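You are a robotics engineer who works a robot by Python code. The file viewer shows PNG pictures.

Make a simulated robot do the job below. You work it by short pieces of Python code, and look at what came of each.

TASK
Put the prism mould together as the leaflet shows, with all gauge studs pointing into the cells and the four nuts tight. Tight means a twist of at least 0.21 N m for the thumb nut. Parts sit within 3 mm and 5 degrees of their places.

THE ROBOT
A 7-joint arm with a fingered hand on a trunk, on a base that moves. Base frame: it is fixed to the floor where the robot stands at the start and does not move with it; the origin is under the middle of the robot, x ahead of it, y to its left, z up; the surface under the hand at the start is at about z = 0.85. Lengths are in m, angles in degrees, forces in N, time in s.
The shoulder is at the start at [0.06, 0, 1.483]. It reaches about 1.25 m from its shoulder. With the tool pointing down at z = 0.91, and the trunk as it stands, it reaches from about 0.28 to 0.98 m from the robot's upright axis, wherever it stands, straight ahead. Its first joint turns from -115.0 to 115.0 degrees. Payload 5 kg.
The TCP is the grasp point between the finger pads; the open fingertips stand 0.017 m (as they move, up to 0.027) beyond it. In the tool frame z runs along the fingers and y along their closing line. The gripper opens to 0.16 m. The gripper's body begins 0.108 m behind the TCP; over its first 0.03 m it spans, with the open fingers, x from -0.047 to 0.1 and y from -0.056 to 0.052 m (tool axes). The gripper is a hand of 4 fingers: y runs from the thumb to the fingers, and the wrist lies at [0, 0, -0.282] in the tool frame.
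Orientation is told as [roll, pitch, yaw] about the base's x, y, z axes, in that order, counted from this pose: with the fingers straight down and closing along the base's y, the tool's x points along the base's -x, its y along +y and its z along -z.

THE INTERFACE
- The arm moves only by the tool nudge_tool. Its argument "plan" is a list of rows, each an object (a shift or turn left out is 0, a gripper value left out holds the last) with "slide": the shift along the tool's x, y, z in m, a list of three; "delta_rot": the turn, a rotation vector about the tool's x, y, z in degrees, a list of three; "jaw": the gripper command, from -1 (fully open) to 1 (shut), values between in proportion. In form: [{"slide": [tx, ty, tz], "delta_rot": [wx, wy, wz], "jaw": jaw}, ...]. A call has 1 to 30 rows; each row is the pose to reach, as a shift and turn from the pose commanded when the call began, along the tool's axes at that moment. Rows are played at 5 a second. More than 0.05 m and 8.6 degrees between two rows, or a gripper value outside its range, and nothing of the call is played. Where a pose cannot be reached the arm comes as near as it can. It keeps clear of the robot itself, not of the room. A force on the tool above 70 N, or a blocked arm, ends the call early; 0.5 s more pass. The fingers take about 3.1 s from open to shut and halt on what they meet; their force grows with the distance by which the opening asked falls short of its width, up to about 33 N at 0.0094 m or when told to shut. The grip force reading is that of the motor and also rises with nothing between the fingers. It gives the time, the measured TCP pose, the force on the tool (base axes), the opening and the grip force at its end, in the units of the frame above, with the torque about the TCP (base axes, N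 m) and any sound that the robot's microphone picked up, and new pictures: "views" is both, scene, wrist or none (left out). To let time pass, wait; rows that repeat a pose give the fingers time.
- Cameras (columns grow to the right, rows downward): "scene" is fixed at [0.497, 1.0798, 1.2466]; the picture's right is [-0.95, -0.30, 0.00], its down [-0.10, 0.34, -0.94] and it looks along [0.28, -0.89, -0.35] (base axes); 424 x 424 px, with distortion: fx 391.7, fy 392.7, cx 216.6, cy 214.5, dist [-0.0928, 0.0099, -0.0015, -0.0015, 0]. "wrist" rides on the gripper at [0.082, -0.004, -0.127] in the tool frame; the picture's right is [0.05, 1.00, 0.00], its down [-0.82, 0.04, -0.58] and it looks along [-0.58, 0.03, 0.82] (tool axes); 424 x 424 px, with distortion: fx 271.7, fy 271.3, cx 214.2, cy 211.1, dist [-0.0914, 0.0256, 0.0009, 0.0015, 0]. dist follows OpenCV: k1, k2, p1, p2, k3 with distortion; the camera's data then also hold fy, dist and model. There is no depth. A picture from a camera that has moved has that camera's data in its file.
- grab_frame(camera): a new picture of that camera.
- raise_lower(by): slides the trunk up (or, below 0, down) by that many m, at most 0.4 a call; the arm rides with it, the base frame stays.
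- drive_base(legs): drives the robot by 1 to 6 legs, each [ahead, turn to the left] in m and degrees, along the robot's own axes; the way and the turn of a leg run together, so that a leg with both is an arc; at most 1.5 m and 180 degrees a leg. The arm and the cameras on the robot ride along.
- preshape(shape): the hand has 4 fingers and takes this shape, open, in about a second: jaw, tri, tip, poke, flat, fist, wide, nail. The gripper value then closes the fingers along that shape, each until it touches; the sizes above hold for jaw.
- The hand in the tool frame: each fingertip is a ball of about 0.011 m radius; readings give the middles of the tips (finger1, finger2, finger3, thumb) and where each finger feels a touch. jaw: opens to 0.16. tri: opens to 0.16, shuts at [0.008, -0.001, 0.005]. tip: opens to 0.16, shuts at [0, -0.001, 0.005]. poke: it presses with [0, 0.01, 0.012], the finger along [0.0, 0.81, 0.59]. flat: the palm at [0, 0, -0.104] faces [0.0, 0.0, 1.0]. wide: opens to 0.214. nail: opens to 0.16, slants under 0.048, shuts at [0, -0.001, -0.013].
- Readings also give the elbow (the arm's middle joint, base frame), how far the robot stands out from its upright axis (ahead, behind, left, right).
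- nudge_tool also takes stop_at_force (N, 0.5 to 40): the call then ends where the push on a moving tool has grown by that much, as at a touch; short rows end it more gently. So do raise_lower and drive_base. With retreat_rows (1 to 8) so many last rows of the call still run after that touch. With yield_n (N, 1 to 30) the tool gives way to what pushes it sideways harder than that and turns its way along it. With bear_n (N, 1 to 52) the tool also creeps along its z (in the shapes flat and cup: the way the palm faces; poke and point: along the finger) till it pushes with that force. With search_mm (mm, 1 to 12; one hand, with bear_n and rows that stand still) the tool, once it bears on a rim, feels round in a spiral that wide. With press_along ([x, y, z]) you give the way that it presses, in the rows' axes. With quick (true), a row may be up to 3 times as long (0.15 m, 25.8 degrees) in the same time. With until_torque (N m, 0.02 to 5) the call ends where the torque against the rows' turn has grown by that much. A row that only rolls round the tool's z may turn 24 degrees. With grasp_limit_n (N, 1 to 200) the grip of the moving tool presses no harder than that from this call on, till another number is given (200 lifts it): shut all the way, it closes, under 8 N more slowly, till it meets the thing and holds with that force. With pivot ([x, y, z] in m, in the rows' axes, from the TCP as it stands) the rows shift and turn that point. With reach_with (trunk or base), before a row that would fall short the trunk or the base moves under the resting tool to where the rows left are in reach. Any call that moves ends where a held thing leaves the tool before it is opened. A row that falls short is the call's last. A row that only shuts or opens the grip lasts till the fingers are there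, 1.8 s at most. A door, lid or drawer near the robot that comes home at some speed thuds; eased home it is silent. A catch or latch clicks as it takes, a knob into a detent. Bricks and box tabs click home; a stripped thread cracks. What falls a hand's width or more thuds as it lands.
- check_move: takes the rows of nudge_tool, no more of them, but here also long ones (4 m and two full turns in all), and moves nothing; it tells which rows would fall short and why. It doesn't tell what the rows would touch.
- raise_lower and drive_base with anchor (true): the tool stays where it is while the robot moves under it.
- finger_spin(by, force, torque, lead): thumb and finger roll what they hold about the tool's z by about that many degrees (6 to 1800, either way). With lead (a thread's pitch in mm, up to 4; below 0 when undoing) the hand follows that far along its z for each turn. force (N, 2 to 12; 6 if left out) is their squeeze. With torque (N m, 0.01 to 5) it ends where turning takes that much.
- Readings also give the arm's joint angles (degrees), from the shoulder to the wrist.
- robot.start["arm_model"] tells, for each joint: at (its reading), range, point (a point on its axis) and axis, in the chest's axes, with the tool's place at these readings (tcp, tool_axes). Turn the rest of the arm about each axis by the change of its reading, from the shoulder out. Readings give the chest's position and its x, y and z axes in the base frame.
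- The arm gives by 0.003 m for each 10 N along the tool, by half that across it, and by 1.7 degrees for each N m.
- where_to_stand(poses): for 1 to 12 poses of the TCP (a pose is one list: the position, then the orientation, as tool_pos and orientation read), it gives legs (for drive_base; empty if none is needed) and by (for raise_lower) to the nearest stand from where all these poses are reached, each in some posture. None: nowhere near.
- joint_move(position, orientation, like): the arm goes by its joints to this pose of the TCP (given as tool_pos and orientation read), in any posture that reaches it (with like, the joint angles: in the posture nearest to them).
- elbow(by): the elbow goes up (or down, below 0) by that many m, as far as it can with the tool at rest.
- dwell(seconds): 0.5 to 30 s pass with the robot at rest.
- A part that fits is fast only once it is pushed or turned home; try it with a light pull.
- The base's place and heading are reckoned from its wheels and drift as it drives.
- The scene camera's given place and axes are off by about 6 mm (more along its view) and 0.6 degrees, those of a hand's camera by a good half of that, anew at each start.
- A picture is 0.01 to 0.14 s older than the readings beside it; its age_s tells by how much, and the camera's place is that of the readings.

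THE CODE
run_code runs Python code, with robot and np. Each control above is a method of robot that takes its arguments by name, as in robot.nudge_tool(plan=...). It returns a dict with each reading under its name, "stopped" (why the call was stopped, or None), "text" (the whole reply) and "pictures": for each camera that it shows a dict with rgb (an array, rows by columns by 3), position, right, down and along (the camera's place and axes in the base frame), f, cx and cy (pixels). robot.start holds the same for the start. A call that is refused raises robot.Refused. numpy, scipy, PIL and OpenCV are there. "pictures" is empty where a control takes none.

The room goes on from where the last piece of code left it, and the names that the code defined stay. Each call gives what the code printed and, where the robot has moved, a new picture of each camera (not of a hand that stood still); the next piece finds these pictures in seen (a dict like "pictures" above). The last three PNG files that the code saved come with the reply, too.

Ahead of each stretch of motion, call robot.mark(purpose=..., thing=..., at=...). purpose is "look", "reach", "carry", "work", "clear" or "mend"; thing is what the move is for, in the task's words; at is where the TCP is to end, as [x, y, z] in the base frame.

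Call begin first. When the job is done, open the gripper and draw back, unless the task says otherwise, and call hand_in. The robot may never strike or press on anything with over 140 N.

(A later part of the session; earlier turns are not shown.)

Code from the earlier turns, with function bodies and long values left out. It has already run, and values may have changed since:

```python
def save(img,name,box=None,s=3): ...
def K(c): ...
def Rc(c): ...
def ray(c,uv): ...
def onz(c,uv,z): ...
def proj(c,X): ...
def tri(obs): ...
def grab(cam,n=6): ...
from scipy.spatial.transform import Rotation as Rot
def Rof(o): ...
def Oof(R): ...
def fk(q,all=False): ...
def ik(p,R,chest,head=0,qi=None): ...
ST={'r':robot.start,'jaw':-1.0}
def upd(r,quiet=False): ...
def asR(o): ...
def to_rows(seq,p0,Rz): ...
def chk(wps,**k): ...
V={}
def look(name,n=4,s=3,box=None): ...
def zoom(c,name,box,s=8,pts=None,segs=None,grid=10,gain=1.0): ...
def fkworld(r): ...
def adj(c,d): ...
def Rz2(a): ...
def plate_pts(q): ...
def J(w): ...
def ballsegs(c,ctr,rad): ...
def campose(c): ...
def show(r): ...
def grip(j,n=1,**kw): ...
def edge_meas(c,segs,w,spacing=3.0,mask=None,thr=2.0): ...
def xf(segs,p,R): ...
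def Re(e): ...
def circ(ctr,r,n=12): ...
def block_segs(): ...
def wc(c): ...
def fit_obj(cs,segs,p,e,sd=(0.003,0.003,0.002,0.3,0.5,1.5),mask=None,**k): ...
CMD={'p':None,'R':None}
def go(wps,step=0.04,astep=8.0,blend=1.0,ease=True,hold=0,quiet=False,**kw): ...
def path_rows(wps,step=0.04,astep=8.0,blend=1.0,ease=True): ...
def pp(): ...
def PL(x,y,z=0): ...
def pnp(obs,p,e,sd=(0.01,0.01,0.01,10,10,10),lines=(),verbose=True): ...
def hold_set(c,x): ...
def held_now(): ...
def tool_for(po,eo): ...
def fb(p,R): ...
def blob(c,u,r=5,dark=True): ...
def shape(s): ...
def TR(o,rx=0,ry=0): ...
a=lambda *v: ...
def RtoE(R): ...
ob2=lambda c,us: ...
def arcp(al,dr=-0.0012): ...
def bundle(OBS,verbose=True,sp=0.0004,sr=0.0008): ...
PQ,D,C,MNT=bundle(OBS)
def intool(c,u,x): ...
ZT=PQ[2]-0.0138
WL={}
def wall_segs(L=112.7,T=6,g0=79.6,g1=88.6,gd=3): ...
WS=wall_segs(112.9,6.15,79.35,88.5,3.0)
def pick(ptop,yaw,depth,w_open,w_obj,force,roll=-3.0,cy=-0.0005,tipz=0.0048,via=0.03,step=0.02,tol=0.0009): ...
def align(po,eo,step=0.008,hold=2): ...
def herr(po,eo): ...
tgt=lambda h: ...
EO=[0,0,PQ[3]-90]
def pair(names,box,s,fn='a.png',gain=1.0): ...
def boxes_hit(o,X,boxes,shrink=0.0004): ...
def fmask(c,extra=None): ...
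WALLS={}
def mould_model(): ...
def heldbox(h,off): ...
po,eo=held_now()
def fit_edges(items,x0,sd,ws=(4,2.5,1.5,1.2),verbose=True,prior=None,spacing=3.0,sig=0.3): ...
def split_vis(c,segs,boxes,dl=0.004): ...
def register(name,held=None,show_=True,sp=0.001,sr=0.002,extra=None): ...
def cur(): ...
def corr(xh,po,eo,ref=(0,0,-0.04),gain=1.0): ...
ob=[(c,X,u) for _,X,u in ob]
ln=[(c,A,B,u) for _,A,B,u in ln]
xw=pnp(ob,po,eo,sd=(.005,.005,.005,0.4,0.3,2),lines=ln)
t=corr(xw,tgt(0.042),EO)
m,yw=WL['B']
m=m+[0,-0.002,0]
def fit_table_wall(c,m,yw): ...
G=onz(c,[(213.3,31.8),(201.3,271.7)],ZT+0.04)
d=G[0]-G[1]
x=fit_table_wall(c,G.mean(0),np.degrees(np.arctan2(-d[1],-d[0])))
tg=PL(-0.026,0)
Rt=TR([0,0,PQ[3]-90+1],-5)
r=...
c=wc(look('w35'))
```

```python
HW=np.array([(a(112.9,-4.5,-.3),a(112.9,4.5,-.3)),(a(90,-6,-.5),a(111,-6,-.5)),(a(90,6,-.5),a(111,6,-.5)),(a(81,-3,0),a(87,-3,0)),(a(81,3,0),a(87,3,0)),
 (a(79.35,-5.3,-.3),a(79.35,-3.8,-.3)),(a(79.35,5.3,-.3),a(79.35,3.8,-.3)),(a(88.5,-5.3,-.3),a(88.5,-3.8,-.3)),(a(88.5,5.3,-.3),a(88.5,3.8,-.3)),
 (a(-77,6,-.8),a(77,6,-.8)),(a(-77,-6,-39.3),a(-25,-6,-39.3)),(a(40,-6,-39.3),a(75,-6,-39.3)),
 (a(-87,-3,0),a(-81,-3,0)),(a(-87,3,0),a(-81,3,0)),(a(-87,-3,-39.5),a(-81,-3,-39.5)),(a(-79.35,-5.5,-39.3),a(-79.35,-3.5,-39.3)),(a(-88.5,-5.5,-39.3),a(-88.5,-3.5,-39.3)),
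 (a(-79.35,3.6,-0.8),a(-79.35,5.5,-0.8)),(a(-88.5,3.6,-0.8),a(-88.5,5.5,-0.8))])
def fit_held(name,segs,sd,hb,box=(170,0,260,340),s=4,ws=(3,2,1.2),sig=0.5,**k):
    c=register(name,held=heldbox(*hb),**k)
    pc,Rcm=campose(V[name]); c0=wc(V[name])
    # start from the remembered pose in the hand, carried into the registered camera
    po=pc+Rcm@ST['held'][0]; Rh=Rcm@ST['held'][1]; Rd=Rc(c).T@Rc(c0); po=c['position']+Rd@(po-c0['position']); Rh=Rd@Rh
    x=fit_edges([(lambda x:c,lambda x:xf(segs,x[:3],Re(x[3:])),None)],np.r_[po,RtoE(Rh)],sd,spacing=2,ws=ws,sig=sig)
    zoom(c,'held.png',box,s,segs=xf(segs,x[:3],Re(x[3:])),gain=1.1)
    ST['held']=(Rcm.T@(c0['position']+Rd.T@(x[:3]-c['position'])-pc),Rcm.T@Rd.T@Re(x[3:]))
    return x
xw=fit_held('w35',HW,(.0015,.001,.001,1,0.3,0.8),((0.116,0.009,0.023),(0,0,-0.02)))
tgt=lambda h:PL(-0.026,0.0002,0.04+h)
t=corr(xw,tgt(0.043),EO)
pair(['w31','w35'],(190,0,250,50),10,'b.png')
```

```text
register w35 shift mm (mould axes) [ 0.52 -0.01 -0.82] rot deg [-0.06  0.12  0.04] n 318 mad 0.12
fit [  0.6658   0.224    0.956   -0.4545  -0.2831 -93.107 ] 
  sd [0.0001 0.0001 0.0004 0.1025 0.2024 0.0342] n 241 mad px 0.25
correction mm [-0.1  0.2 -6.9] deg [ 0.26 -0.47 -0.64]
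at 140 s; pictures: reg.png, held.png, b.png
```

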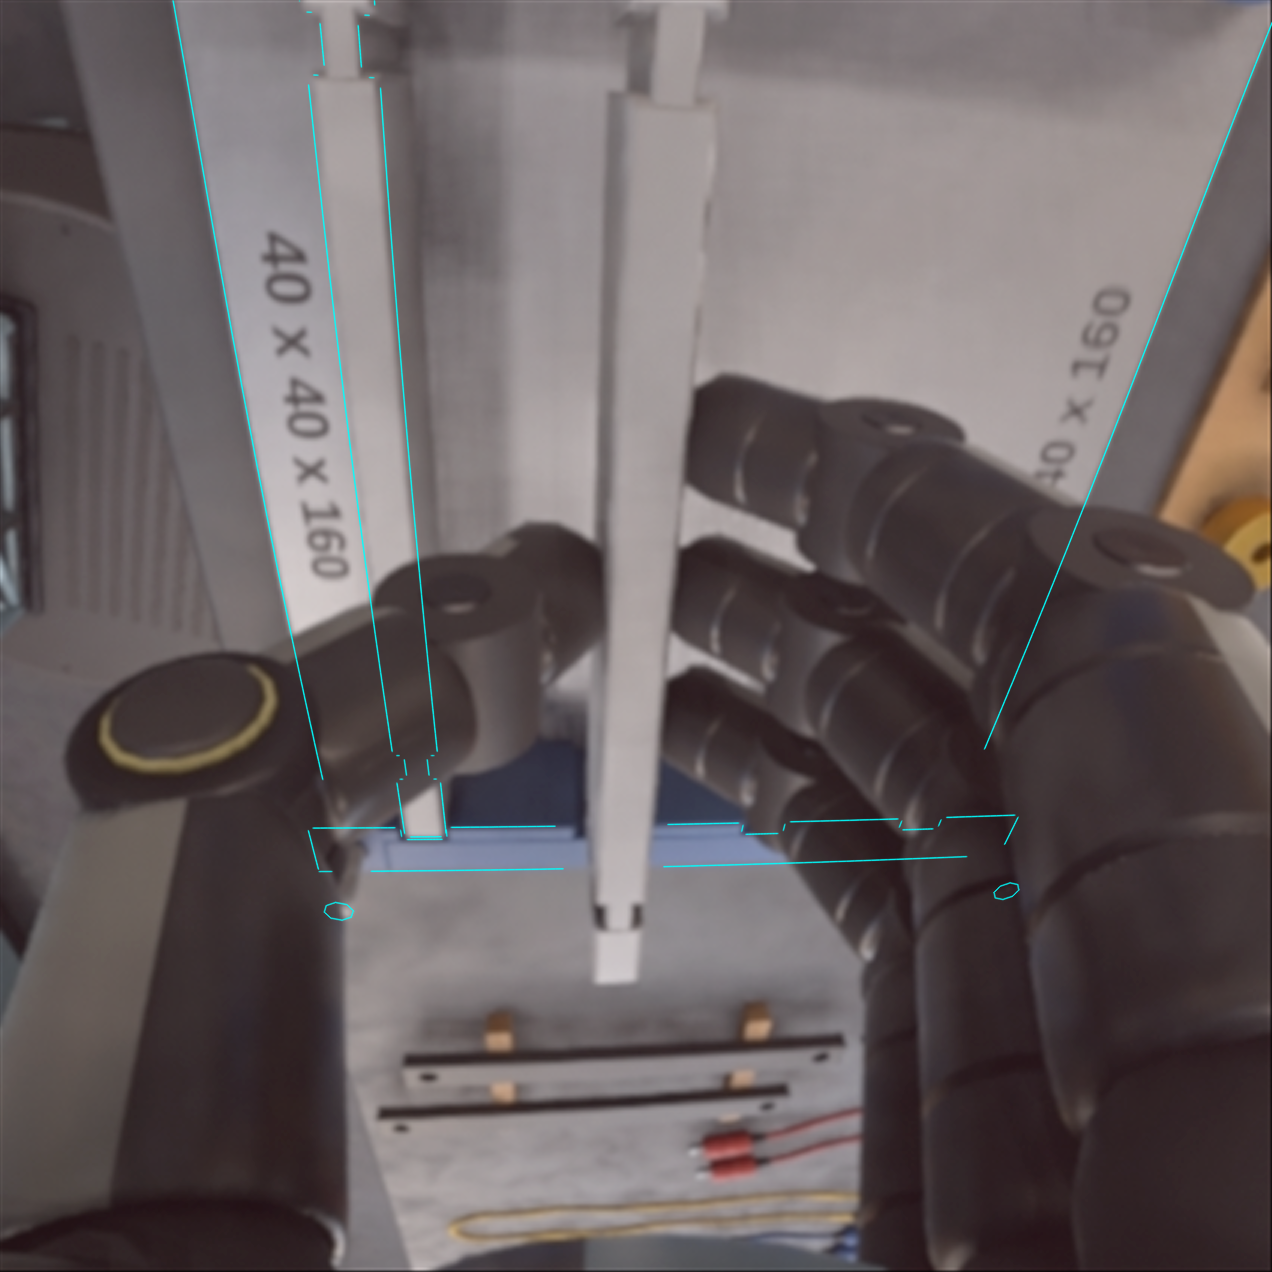

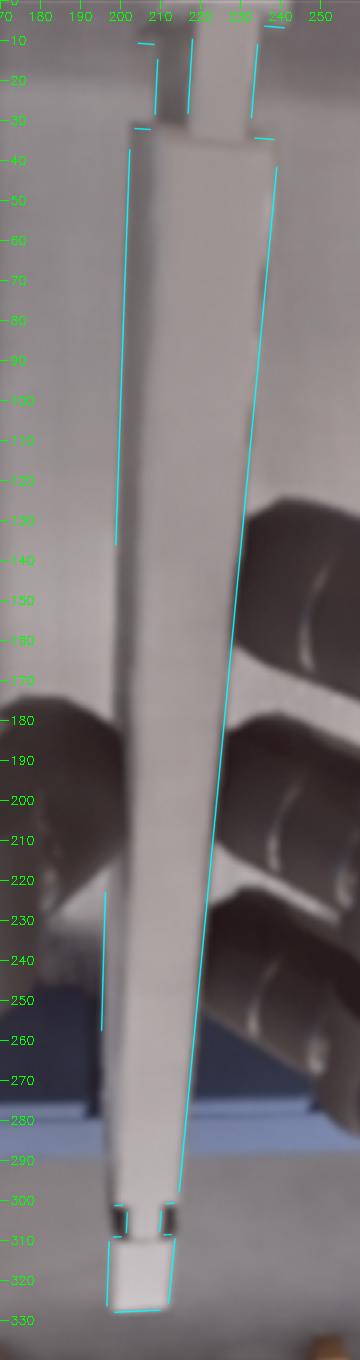

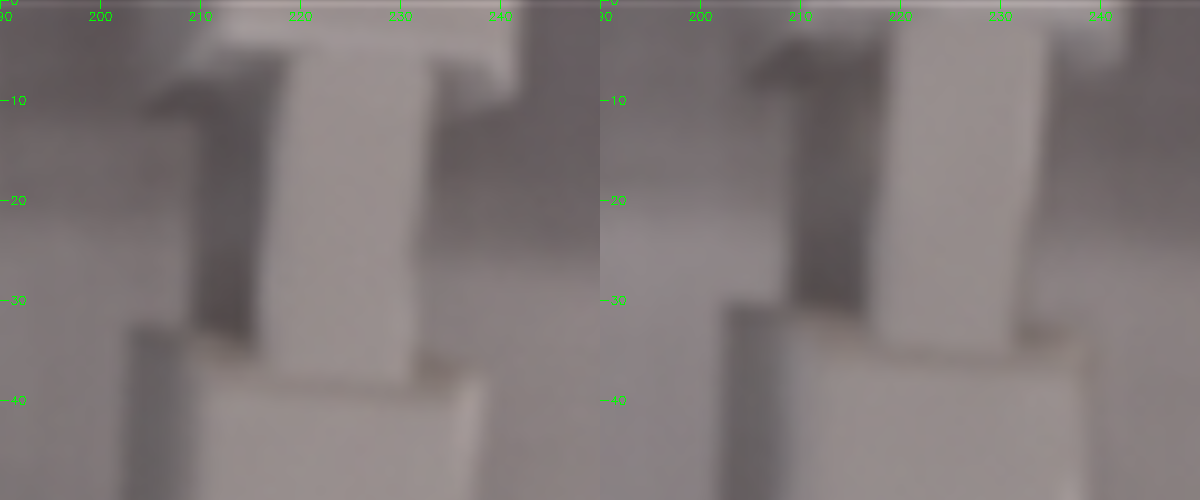

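```python
def insert(t,h0=0.003,depth=0.04,f=6):
    r=go([dict(p=t['p'],o=t['o'],step=0.004,n=2),dict(d=[0,0,-h0-0.005],step=0.003),dict(d=[0,0,-depth+0.010],step=0.005),dict(d=[0,0,-0.010],step=0.003)],stop_at_force=f)
    pp(); return r
xw[1]+=0.0005; xw[4]=0
t=corr(xw,tgt(0.043),EO); r=insert(t); print(held_now(),tgt(0))
```

```text
correction mm [-0.1 -0.5 -6.9] deg [-0.03 -0.45 -0.64]
clock:143.4 | stopped:stopped in row 15: the force on the tool changed by as much as was asked; the commanded pose now lies on the row's line, as far along as the tool got | tool_pos:[0.6633, 0.2233, 0.8992] | orientation:[5.2, 0.1, -93.7] | wrist_force:[2.6, 1.0, -6.5] | moment:[0.05, 0.0, -0.02] | opening:0.0093 | gripper_force:21.2
    touch [[0.0301, 0.0067, 0.0047], [-0.0001, 0.0062, 0.0052], [-0.0298, 0.0061, 0.005], [0.0, -0.0059, 0.0035]]
    stopped in row 15 the force on the tool changed by as much as was asked; the commanded pose now lies on the row's line, as far along as the tool got
pose [0.6634 0.2233 0.8998] [  5.25   0.05 -93.74]  cmd [0.6634 0.2233 0.8998] [  5.25   0.05 -93.74]
(array([0.6637, 0.2228, 0.9067]), array([  0.1718,   0.1013, -94.0992])) [0.6654 0.2241 0.9061]
at 143 s; pictures: scene, wrist
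```

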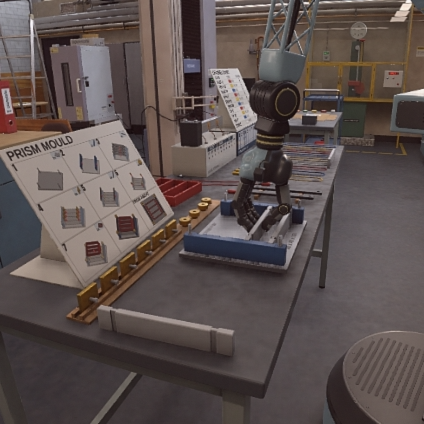

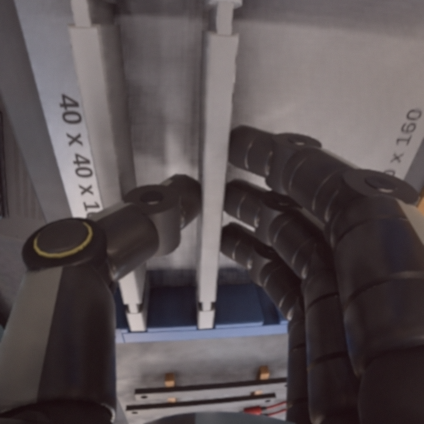

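```python
robot.mark(purpose='clear',thing='second wall',at=[0.664,0.224,0.95])
grip(J(0.018)); cS=look('w36')
WALLS[1]=(tgt(0),Re(EO))
m,yw=WL['C']; m=m+[-0.0015,-0.0025,0]
robot.mark(purpose='reach',thing='third wall',at=[m[0],m[1],0.886])
Rt=TR([0,0,yw-0.8],-4.5)
r=go([dict(d=[0.001,0,0.02],step=0.015),dict(d=[0,0,0.035],step=0.03,jaw=J(0.022)),dict(p=m+Rz2(yw)@[-0.035,0,0]+[0,0,0.085],o=Rt,jaw=J(0.036),step=0.04)],blend=2,hold=1); pp(); print(r['joint angles'])
c=wc(look('w37'))
x=fit_table_wall(c,m,yw-0.8)
```

```text
clock:145.3 | stopped:None | tool_pos:[0.6634, 0.2235, 0.8989] | orientation:[5.2, -0.1, -93.7] | wrist_force:[0.2, -0.1, 0.3] | moment:[-0.01, 0.03, -0.02] | opening:0.0173 | gripper_force:0.0
    mean force [-0.03, -0.16, -0.68]
clock:149.3 | stopped:None | tool_pos:[0.7017, 0.6197, 0.9766] | orientation:[4.3, 0.0, -1.2] | wrist_force:[0.8, 0.3, -0.2] | moment:[-0.02, 0.03, 0.0] | opening:0.0325 | gripper_force:0.0
pose [0.7022 0.6203 0.9767] [ 4.28 -0.04 -1.22]  cmd [0.7024 0.6203 0.9773] [ 4.5   0.   -1.45]
[-55.2, 61.1, 30.9, 74.7, -32.4, 49.2, -16.9]
fit [ 0.7372  0.6203 -1.2345] 
  sd [0.0001 0.     0.0223] n 235 mad px 0.45
at 149 s; pictures: scene, wrist, w36.png, w37.png, a.png
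```

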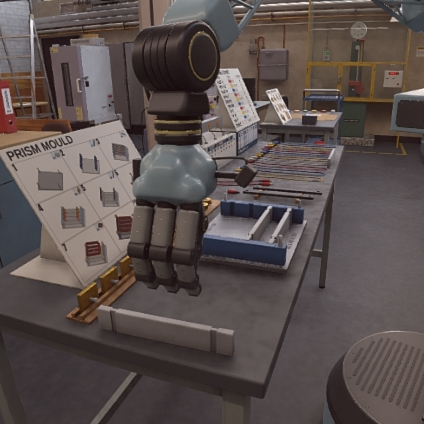

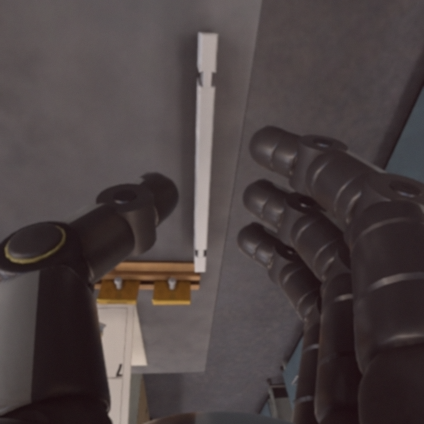

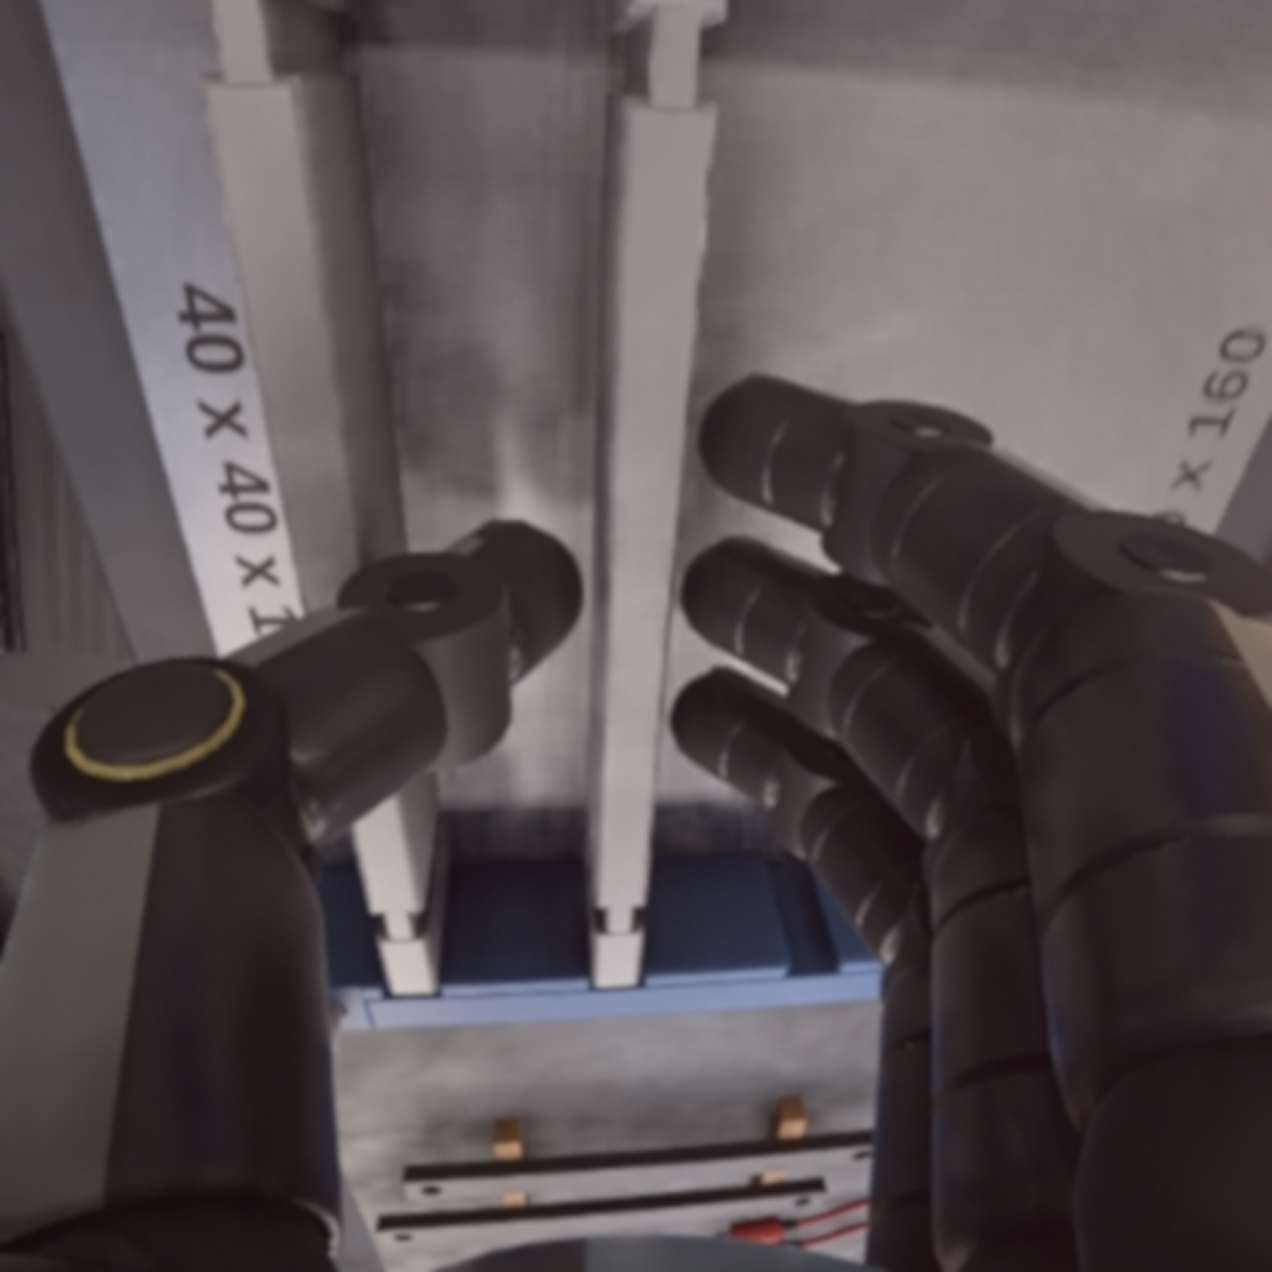

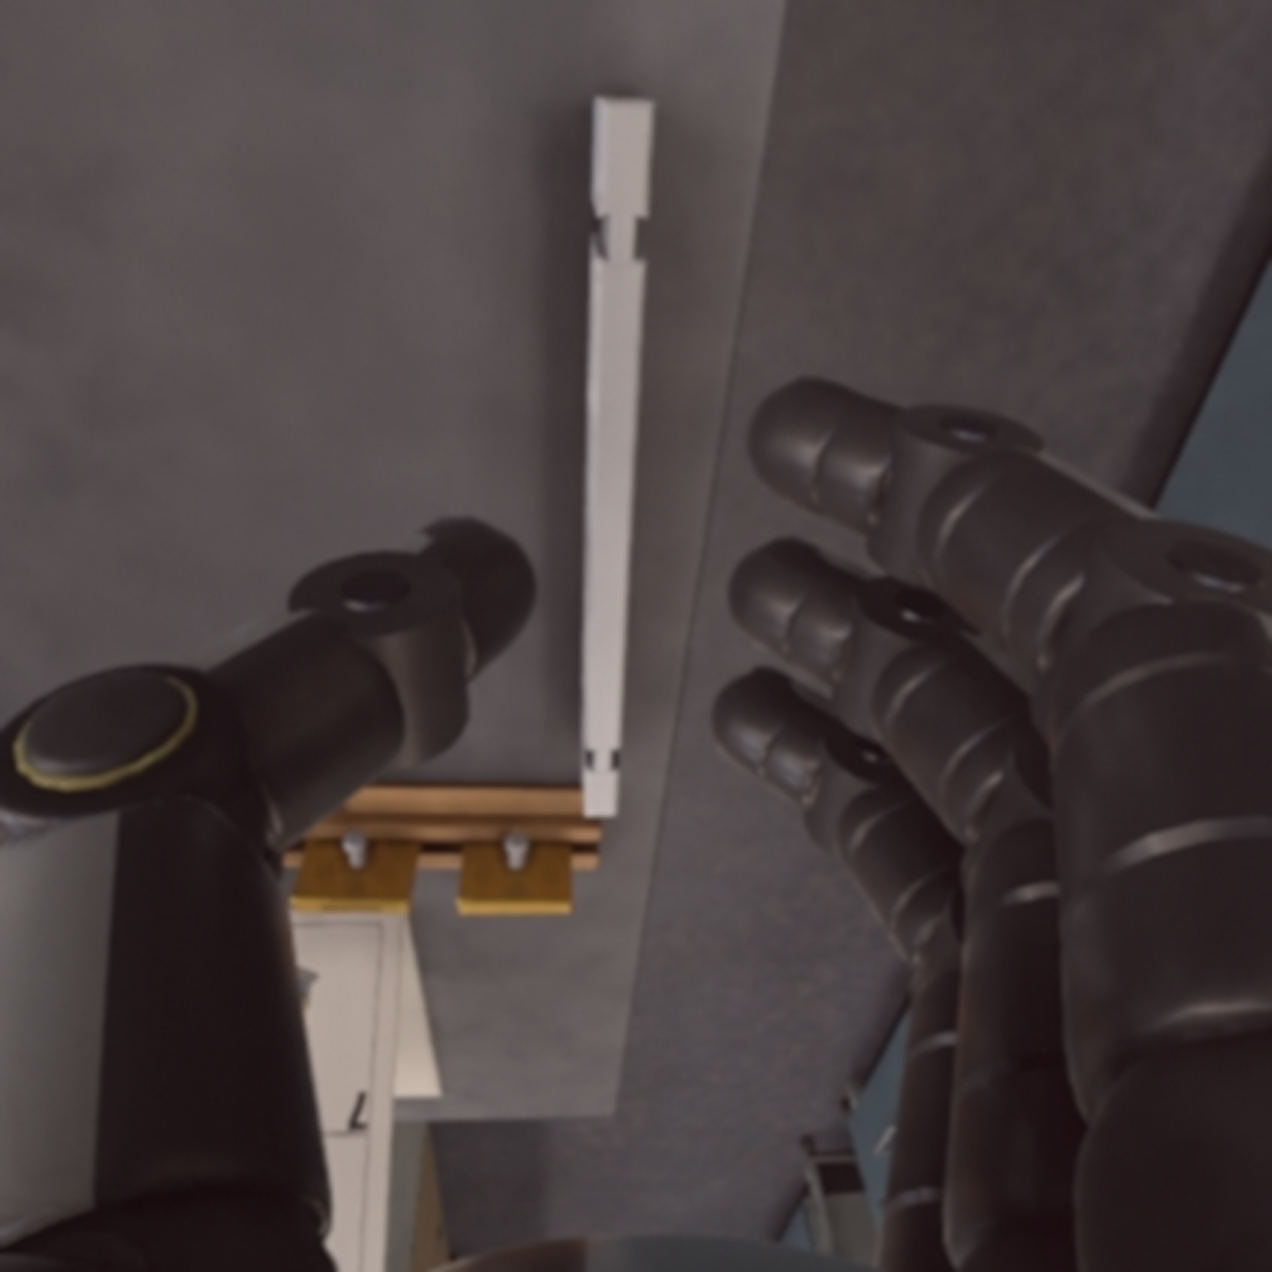

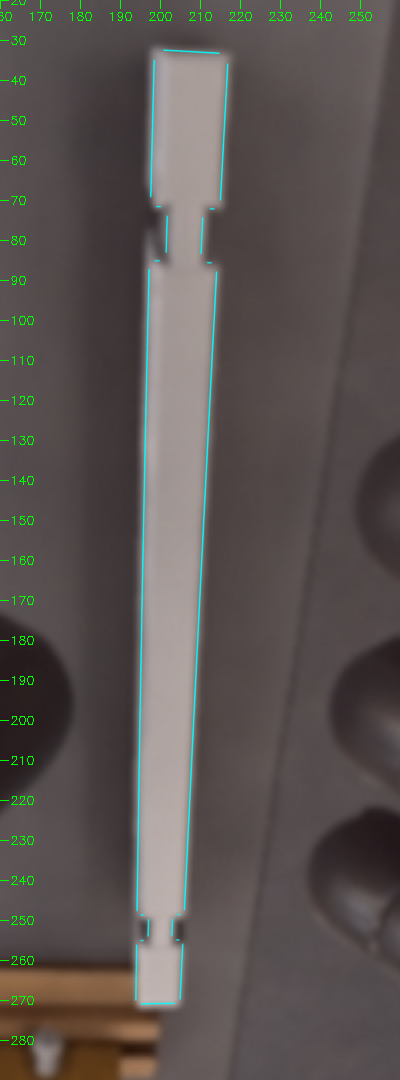

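```python
r=pick([x[0]+0.0005,x[1]+0.0004,ZT+0.04],x[2],0.011,0.026,0.012,21,roll=-4.5,cy=-0.0002)
cA=look('w38')
tg=PL(0.026,0)
robot.mark(purpose='carry',thing='third wall',at=[tg[0],tg[1],0.90])
Rt=TR([0,0,PQ[3]-90+0.5],-5.2)
r=go([dict(d=[0,0,0.012],step=0.007),dict(d=[0,-0.02,0.075],step=0.025),dict(p=[tg[0]+0.003,tg[1]+0.06,0.978],o=TR([0,0,-80],-5),step=0.035,astep=7),dict(p=[tg[0],tg[1],0.965],o=Rt,step=0.025,astep=7),dict(d=[0,0,-0.017],step=0.008)],blend=2,hold=1); pp(); print(r['joint angles'])
c=wc(look('w39'))
xw=fit_held('w39',HW,(.0015,.001,.001,1,0.3,0.8),((0.116,0.009,0.023),(0,0,-0.02)))
tgt=lambda h:PL(0.026,0.0,0.04+h)
t=corr(xw,tgt(0.043),EO)
```

```text
grasp error (tool, mm) [ 0.4 -0.9 -1.1] [ 4.75  0.   -1.33] [0.2, 0.9, -0.1]
clock:152.6 | stopped:None | tool_pos:[0.7378, 0.6204, 0.8849] | orientation:[4.7, 0.1, -1.2] | wrist_force:[1.2, 0.2, -0.5] | moment:[0.03, -0.1, 0.06] | opening:0.0086 | gripper_force:20.2
    mean force [0.16, 0.41, 0.33]
    touch [[0.0299, 0.0055, 0.0053], [0.0002, 0.006, 0.005], [-0.0302, 0.0068, 0.0055], [-0.0002, -0.006, 0.0043]]
after grip error [ 0.3 -0.5 -1.3] [[0.0298, 0.0141, 0.0063], [-0.0001, 0.0139, 0.0057], [-0.0296, 0.0145, 0.0063], [-0.0002, -0.0164, 0.0036]]
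clock:157.5 | stopped:None | tool_pos:[0.718, 0.221, 0.9478] | orientation:[5.2, -0.3, -93.2] | wrist_force:[1.0, 0.0, -7.2] | moment:[0.0, 0.0, 0.01] | opening:0.0079 | gripper_force:21.2
    touch [[0.0302, 0.0057, 0.0058], [-0.0001, 0.0056, 0.0054], [-0.0297, 0.0047, 0.0055], [0.0, -0.005, 0.004]]
pose [0.7174 0.2209 0.9476] [  5.22  -0.34 -93.19]  cmd [0.7172 0.2205 0.948 ] [  5.2    0.   -93.25]
[-48.0, 40.7, 1.5, 119.1, -14.3, 16.3, 45.4]
register w39 shift mm (mould axes) [ 0.95  0.98 -0.43] rot deg [ 0.03 -0.14  0.  ] n 405 mad 0.34
fit [  0.7176   0.2218   0.9536   0.052   -0.1499 -94.1001] 
  sd [0.0001 0.0002 0.0004 0.1092 0.2107 0.0378] n 239 mad px 0.24
correction mm [-0.3 -1.2 -4.5] deg [0.15 0.04 0.35]
at 158 s; pictures: scene, wrist, w39.png, reg.png, held.png
```

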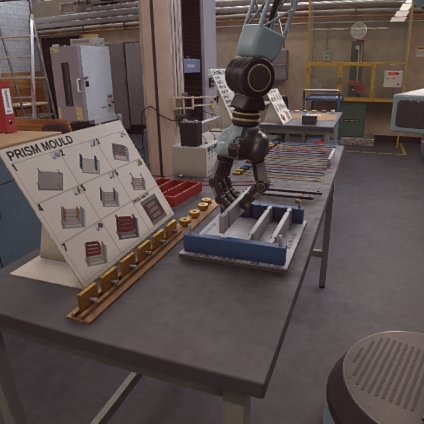

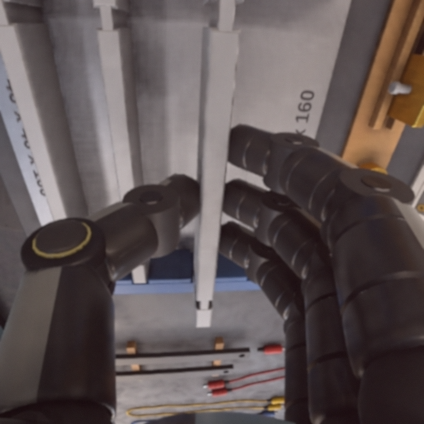

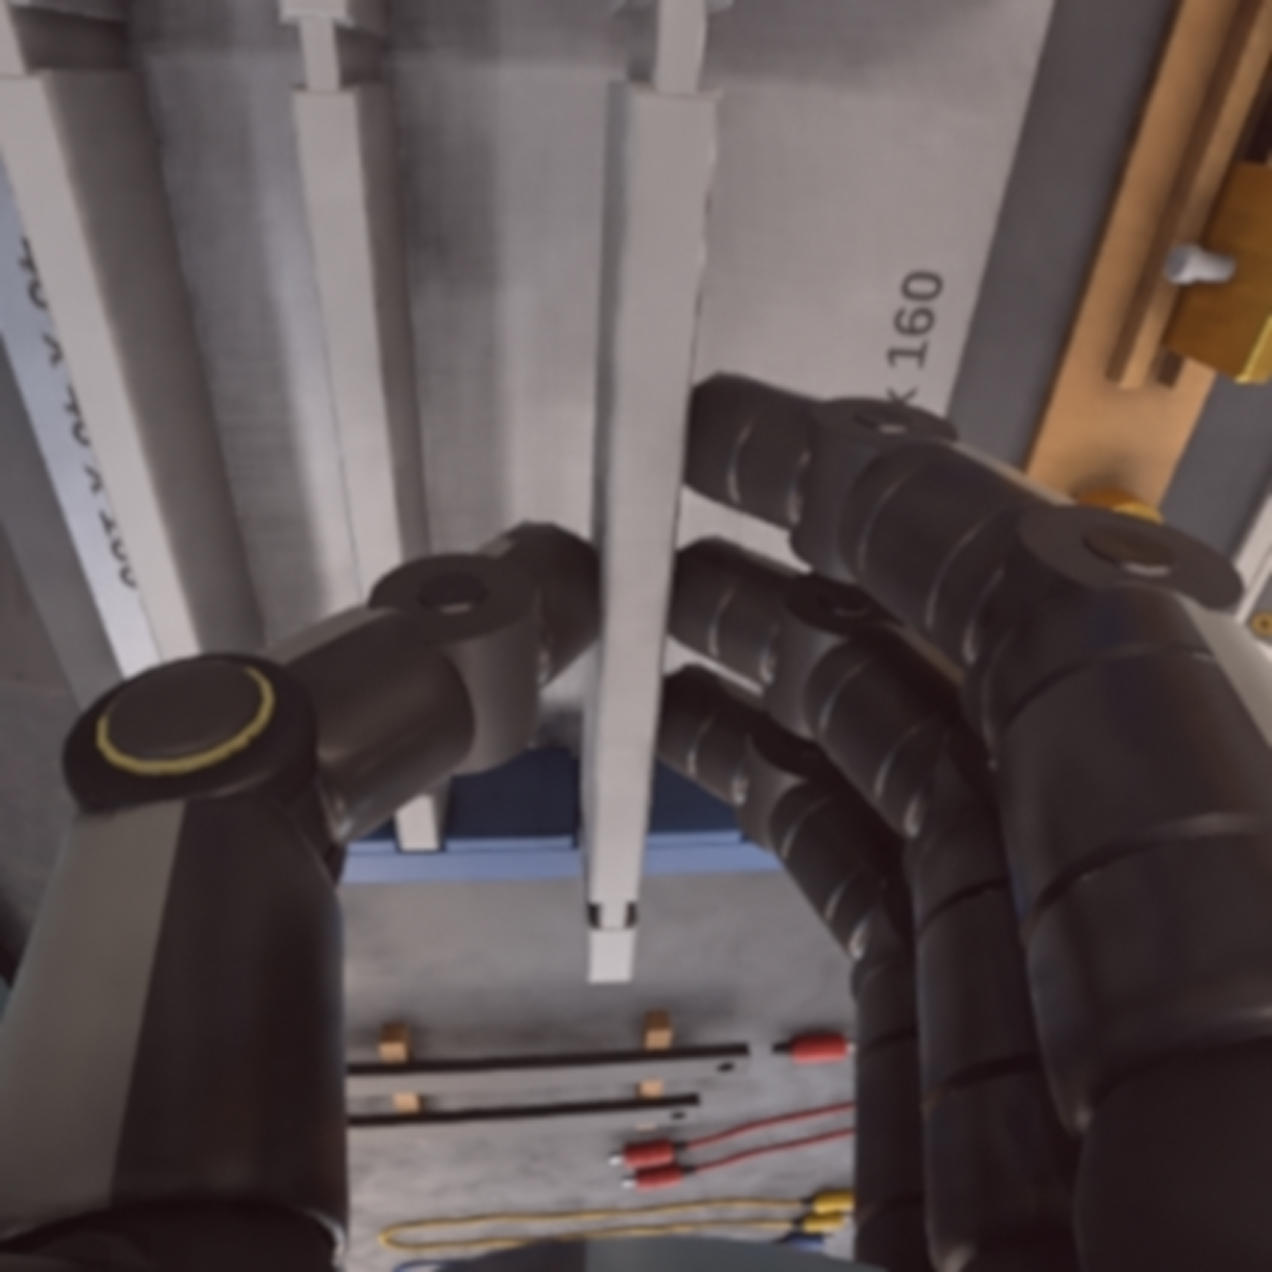

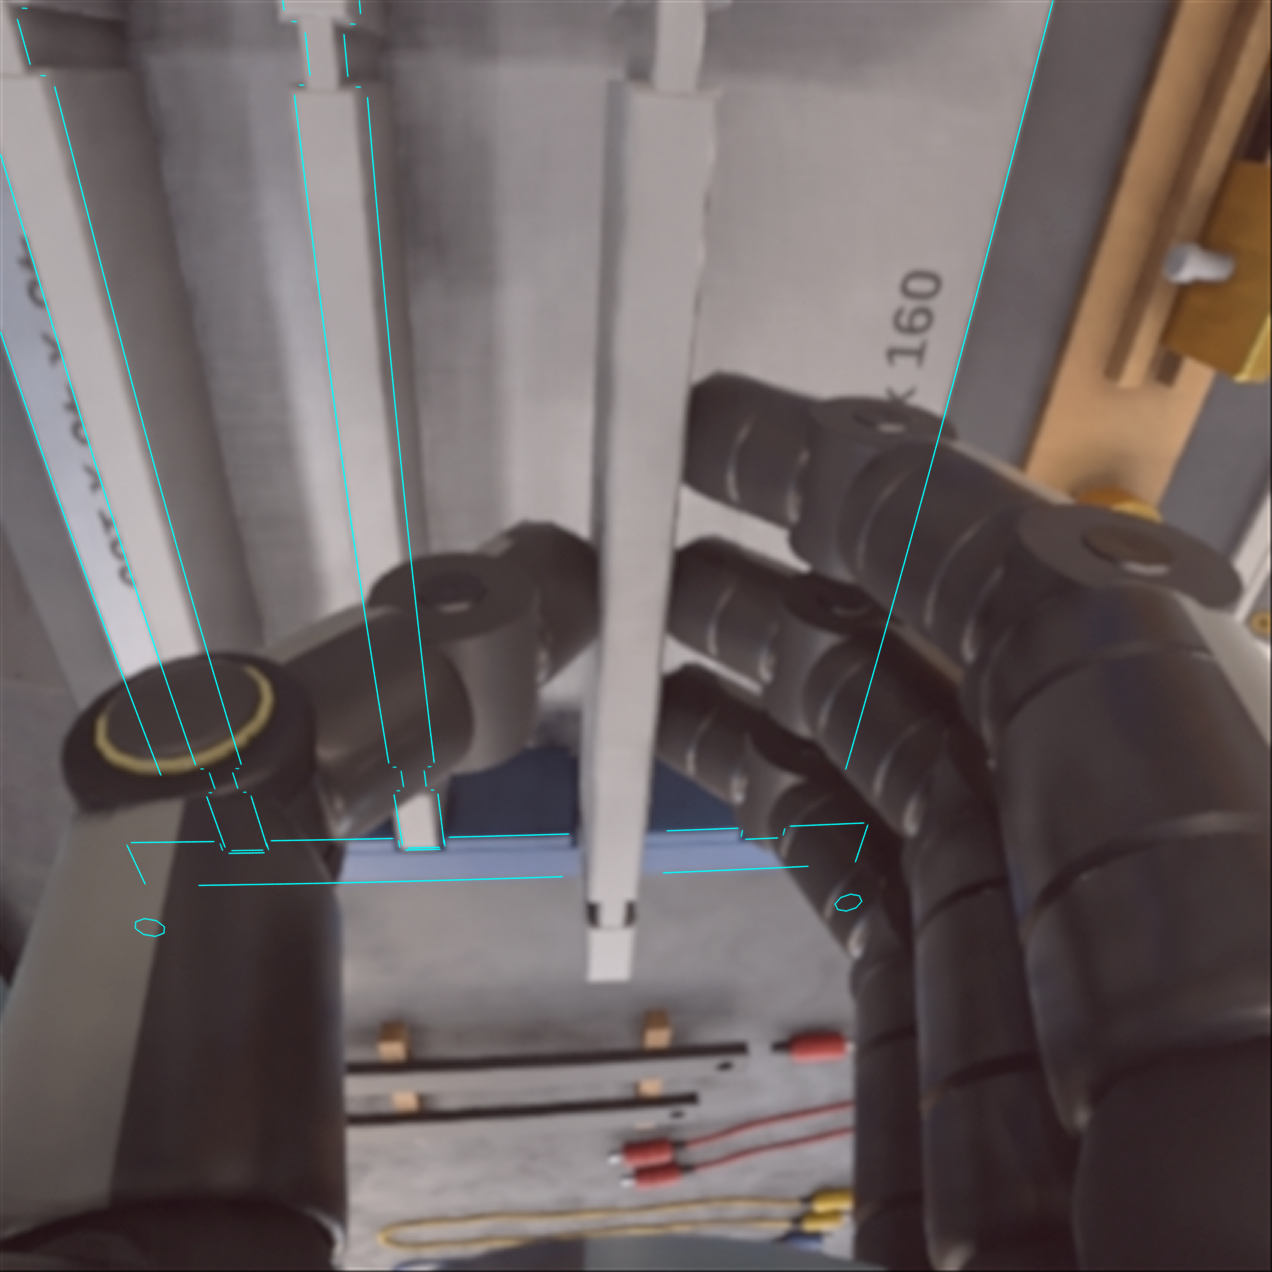

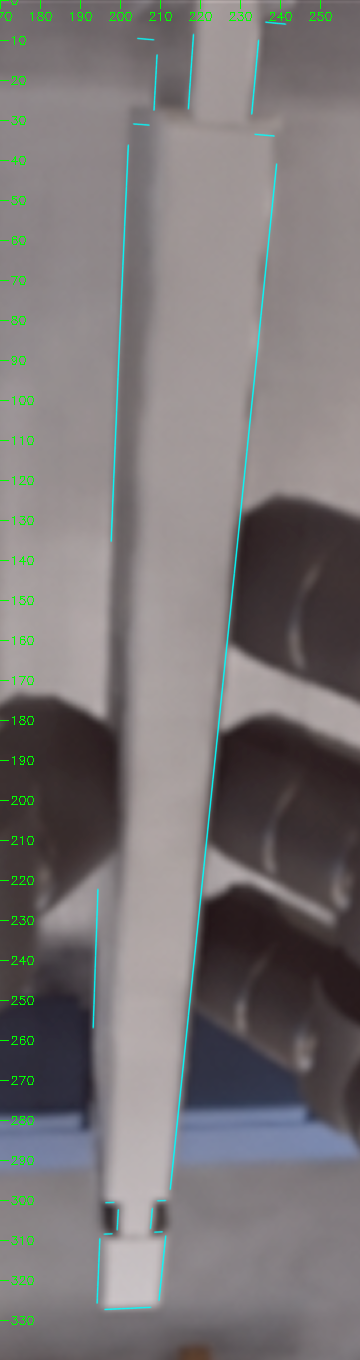

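```python
c=V['w39']['reg']; pair(['w35','w39'],(190,0,250,50),10,'b.png')
def wall_pnp(c,x0,bl,tr,lines=True):
    R_=Re(x0[3:]); P=lambda X:proj(c,x0[:3]+R_@a(*X))
    ob=[(c,(-79.35,-6,-39.3),bl),(c,(-79.35,6,-0.8),tr)]*2+[(c,X,P(X)) for X in [(79.35,-6,-.3),(79.35,6,-.3),(112.9,-6,-.3),(112.9,6,-.3)]]
    ln=[(c,A,B,P(X)) for A,B in [((-100,-6,-39.3),(100,-6,-39.3)),((-100,6,-.8),(100,6,-.8))] for X in [(x_,A[1],A[2]) for x_ in (-70,-30,60)]]
    return pnp(ob,x0[:3],x0[3:],sd=(.003,.003,.002,.3,.4,1),lines=ln)
xw2=wall_pnp(c,xw,(202.6,26.6),(239.5,30.3))
t=corr(xw2,tgt(0.043),EO)
```

```text
pnp [  0.7173   0.2231   0.9553   0.5296   0.3731 -93.973 ] 
  sd [0.0001 0.0001 0.0004 0.2042 0.2121 0.0647] 
  res [-0.4, 0.4, 0.4, -0.2, -0.4, 0.4, 0.4, -0.2, -0.2, -0.0, -0.0, 0.1, -0.1, -0.2, 0.0, -0.1, -0.1, 0.0, 0.2, -0.2, -0.1, -0.0]
correction mm [-0.2 -2.9 -6.2] deg [-0.34  0.55  0.23]
at 158 s; pictures: b.png
```

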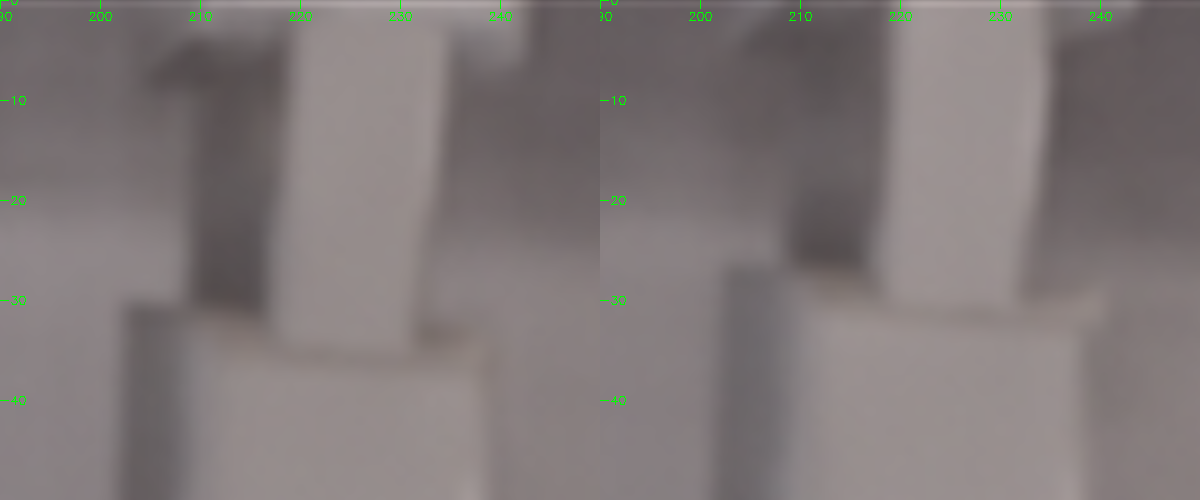

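```python
t=corr(xw2,tgt(0.0435),EO); r=insert(t,h0=0.0035); print(tgt(0))
cS=look('w40')
```

```text
correction mm [-0.2 -2.9 -5.7] deg [-0.34  0.55  0.23]
clock:161.0 | stopped:stopped in row 15: the force on the tool changed by as much as was asked; the commanded pose now lies on the row's line, as far along as the tool got | tool_pos:[0.718, 0.2182, 0.9003] | orientation:[4.8, -0.5, -93.1] | wrist_force:[0.9, -0.1, -8.0] | moment:[0.03, -0.02, 0.02] | opening:0.0079 | gripper_force:21.5
    touch [[0.0303, 0.006, 0.0057], [0.0003, 0.006, 0.0052], [-0.0297, 0.005, 0.0064], [-0.0007, -0.0064, 0.0042]]
    stopped in row 15 the force on the tool changed by as much as was asked; the commanded pose now lies on the row's line, as far along as the tool got
pose [0.7175 0.2185 0.8998] [  4.76  -0.52 -93.1 ]  cmd [0.7175 0.2185 0.8998] [  4.76  -0.52 -93.1 ]
[0.7172 0.2205 0.9061]
at 161 s; pictures: scene, wrist, w40.png
```

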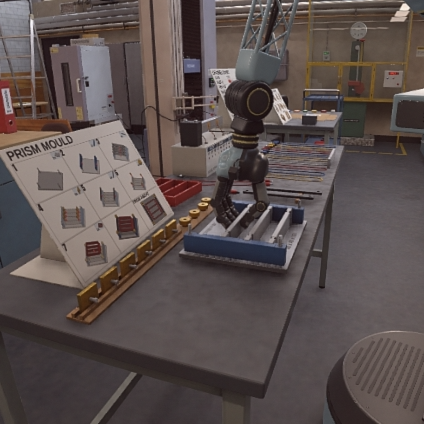

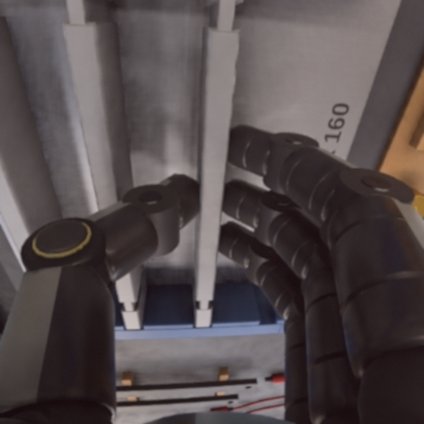

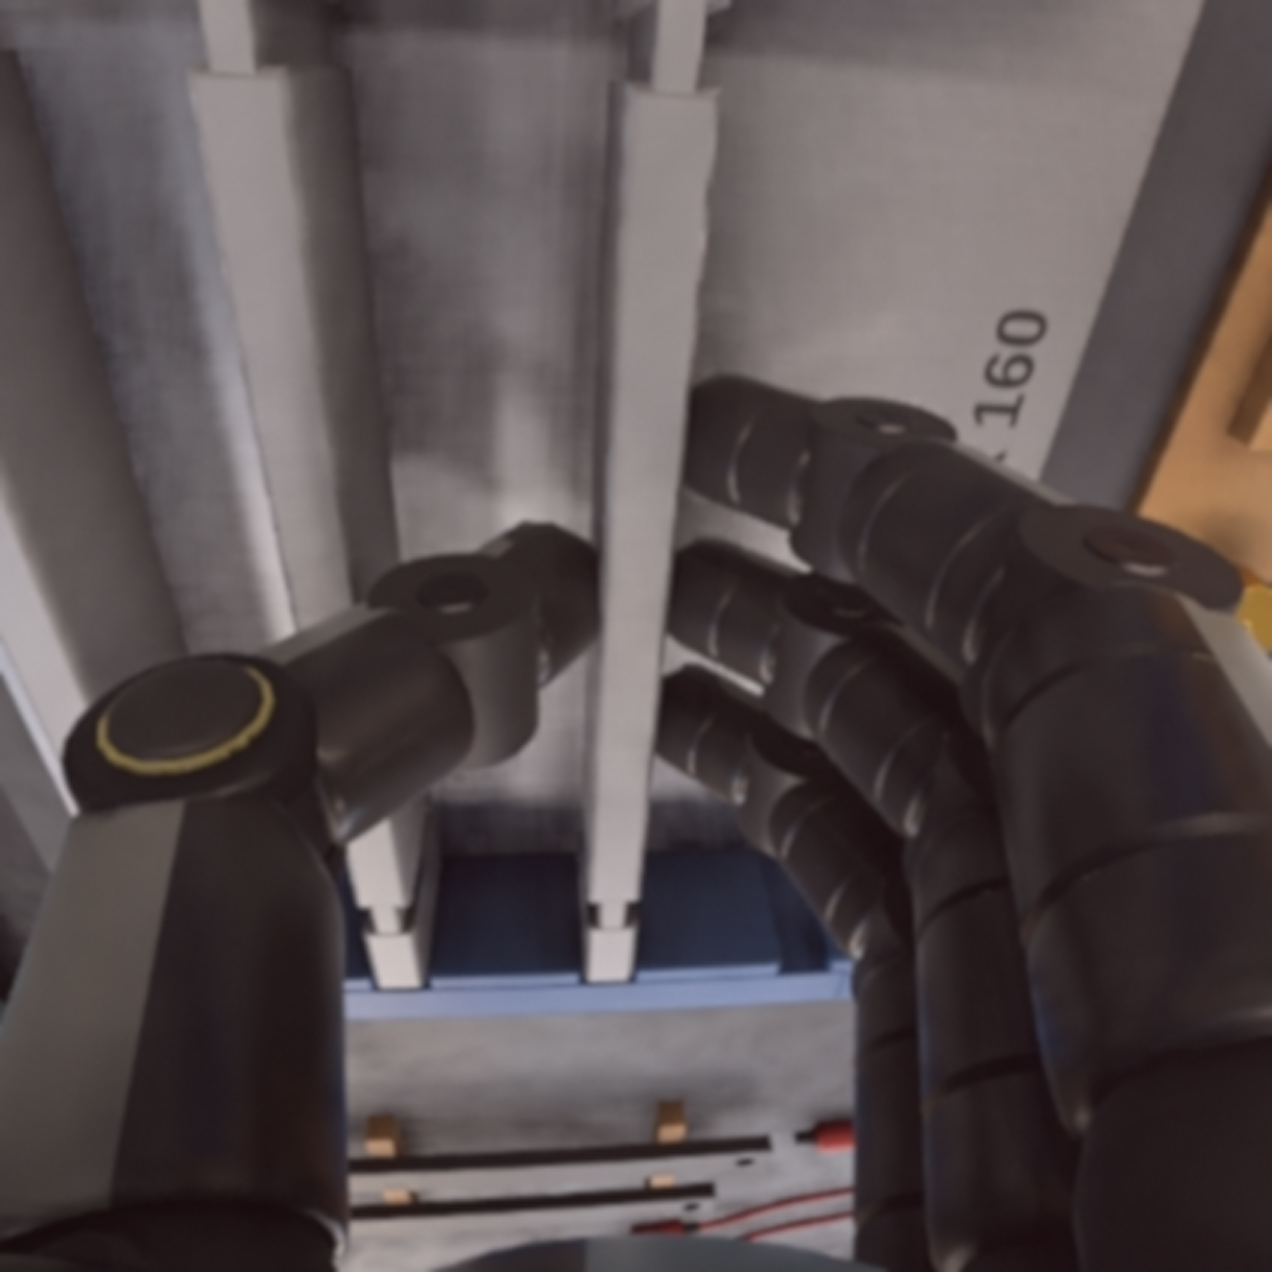

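```python
robot.mark(purpose='clear',thing='third wall',at=[0.717,0.219,0.95])
grip(J(0.018))
WALLS[2]=(tgt(0),Re(EO))
G=onz(wc(V['w8']),[(48.3,111.2),(54.7,147.7),(28.5,1)],ZT+0.04); d=G[1]-G[2]; yw=np.degrees(np.arctan2(d[1],d[0])); m=G[1]-Rz2(yw)@[0.1129,0,0]; print(G,m,yw)
robot.mark(purpose='reach',thing='fourth wall',at=[m[0],m[1],0.886])
Rt=TR([0,0,yw],-4.5)
r=go([dict(d=[0.0,0,0.02],step=0.015),dict(d=[0,-0.01,0.045],step=0.03,jaw=J(0.022)),dict(p=m+Rz2(yw)@[-0.035,0,0]+[0,0,0.085],o=Rt,jaw=J(0.036),step=0.046)],blend=2,hold=1); pp(); print(r['joint angles'])
c=wc(look('w41'))
x=fit_table_wall(c,m,yw)
```

```text
clock:162.2 | stopped:None | tool_pos:[0.718, 0.2177, 0.8999] | orientation:[4.8, -0.5, -93.1] | wrist_force:[0.5, -0.5, 0.3] | moment:[-0.03, 0.01, 0.0] | opening:0.0161 | gripper_force:0.1
    mean force [-0.05, 0.68, -1.13]
[[ 0.5116 -0.7427  0.8923]
 [ 0.5088 -0.7759  0.8923]
 [ 0.5171 -0.6648  0.8923]] [ 0.5172 -0.6633  0.8923] -94.24694774183831
clock:167.6 | stopped:None | tool_pos:[0.5229, -0.6297, 0.9762] | orientation:[4.4, -0.1, -93.8] | wrist_force:[0.1, -0.1, 0.1] | moment:[-0.02, -0.01, 0.0] | opening:0.0335 | gripper_force:0.0
pose [ 0.5234 -0.6301  0.9763] [  4.34  -0.14 -93.75]  cmd [ 0.5198 -0.6284  0.9773] [  4.5    0.   -94.25]
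[59.0, 45.9, 21.9, 104.6, -23.1, 31.4, -40.5]
fit [  0.5184  -0.6649 -94.1968] 
  sd [0.     0.0001 0.0182] n 236 mad px 0.17
at 168 s; pictures: scene, wrist, w41.png, a.png
```

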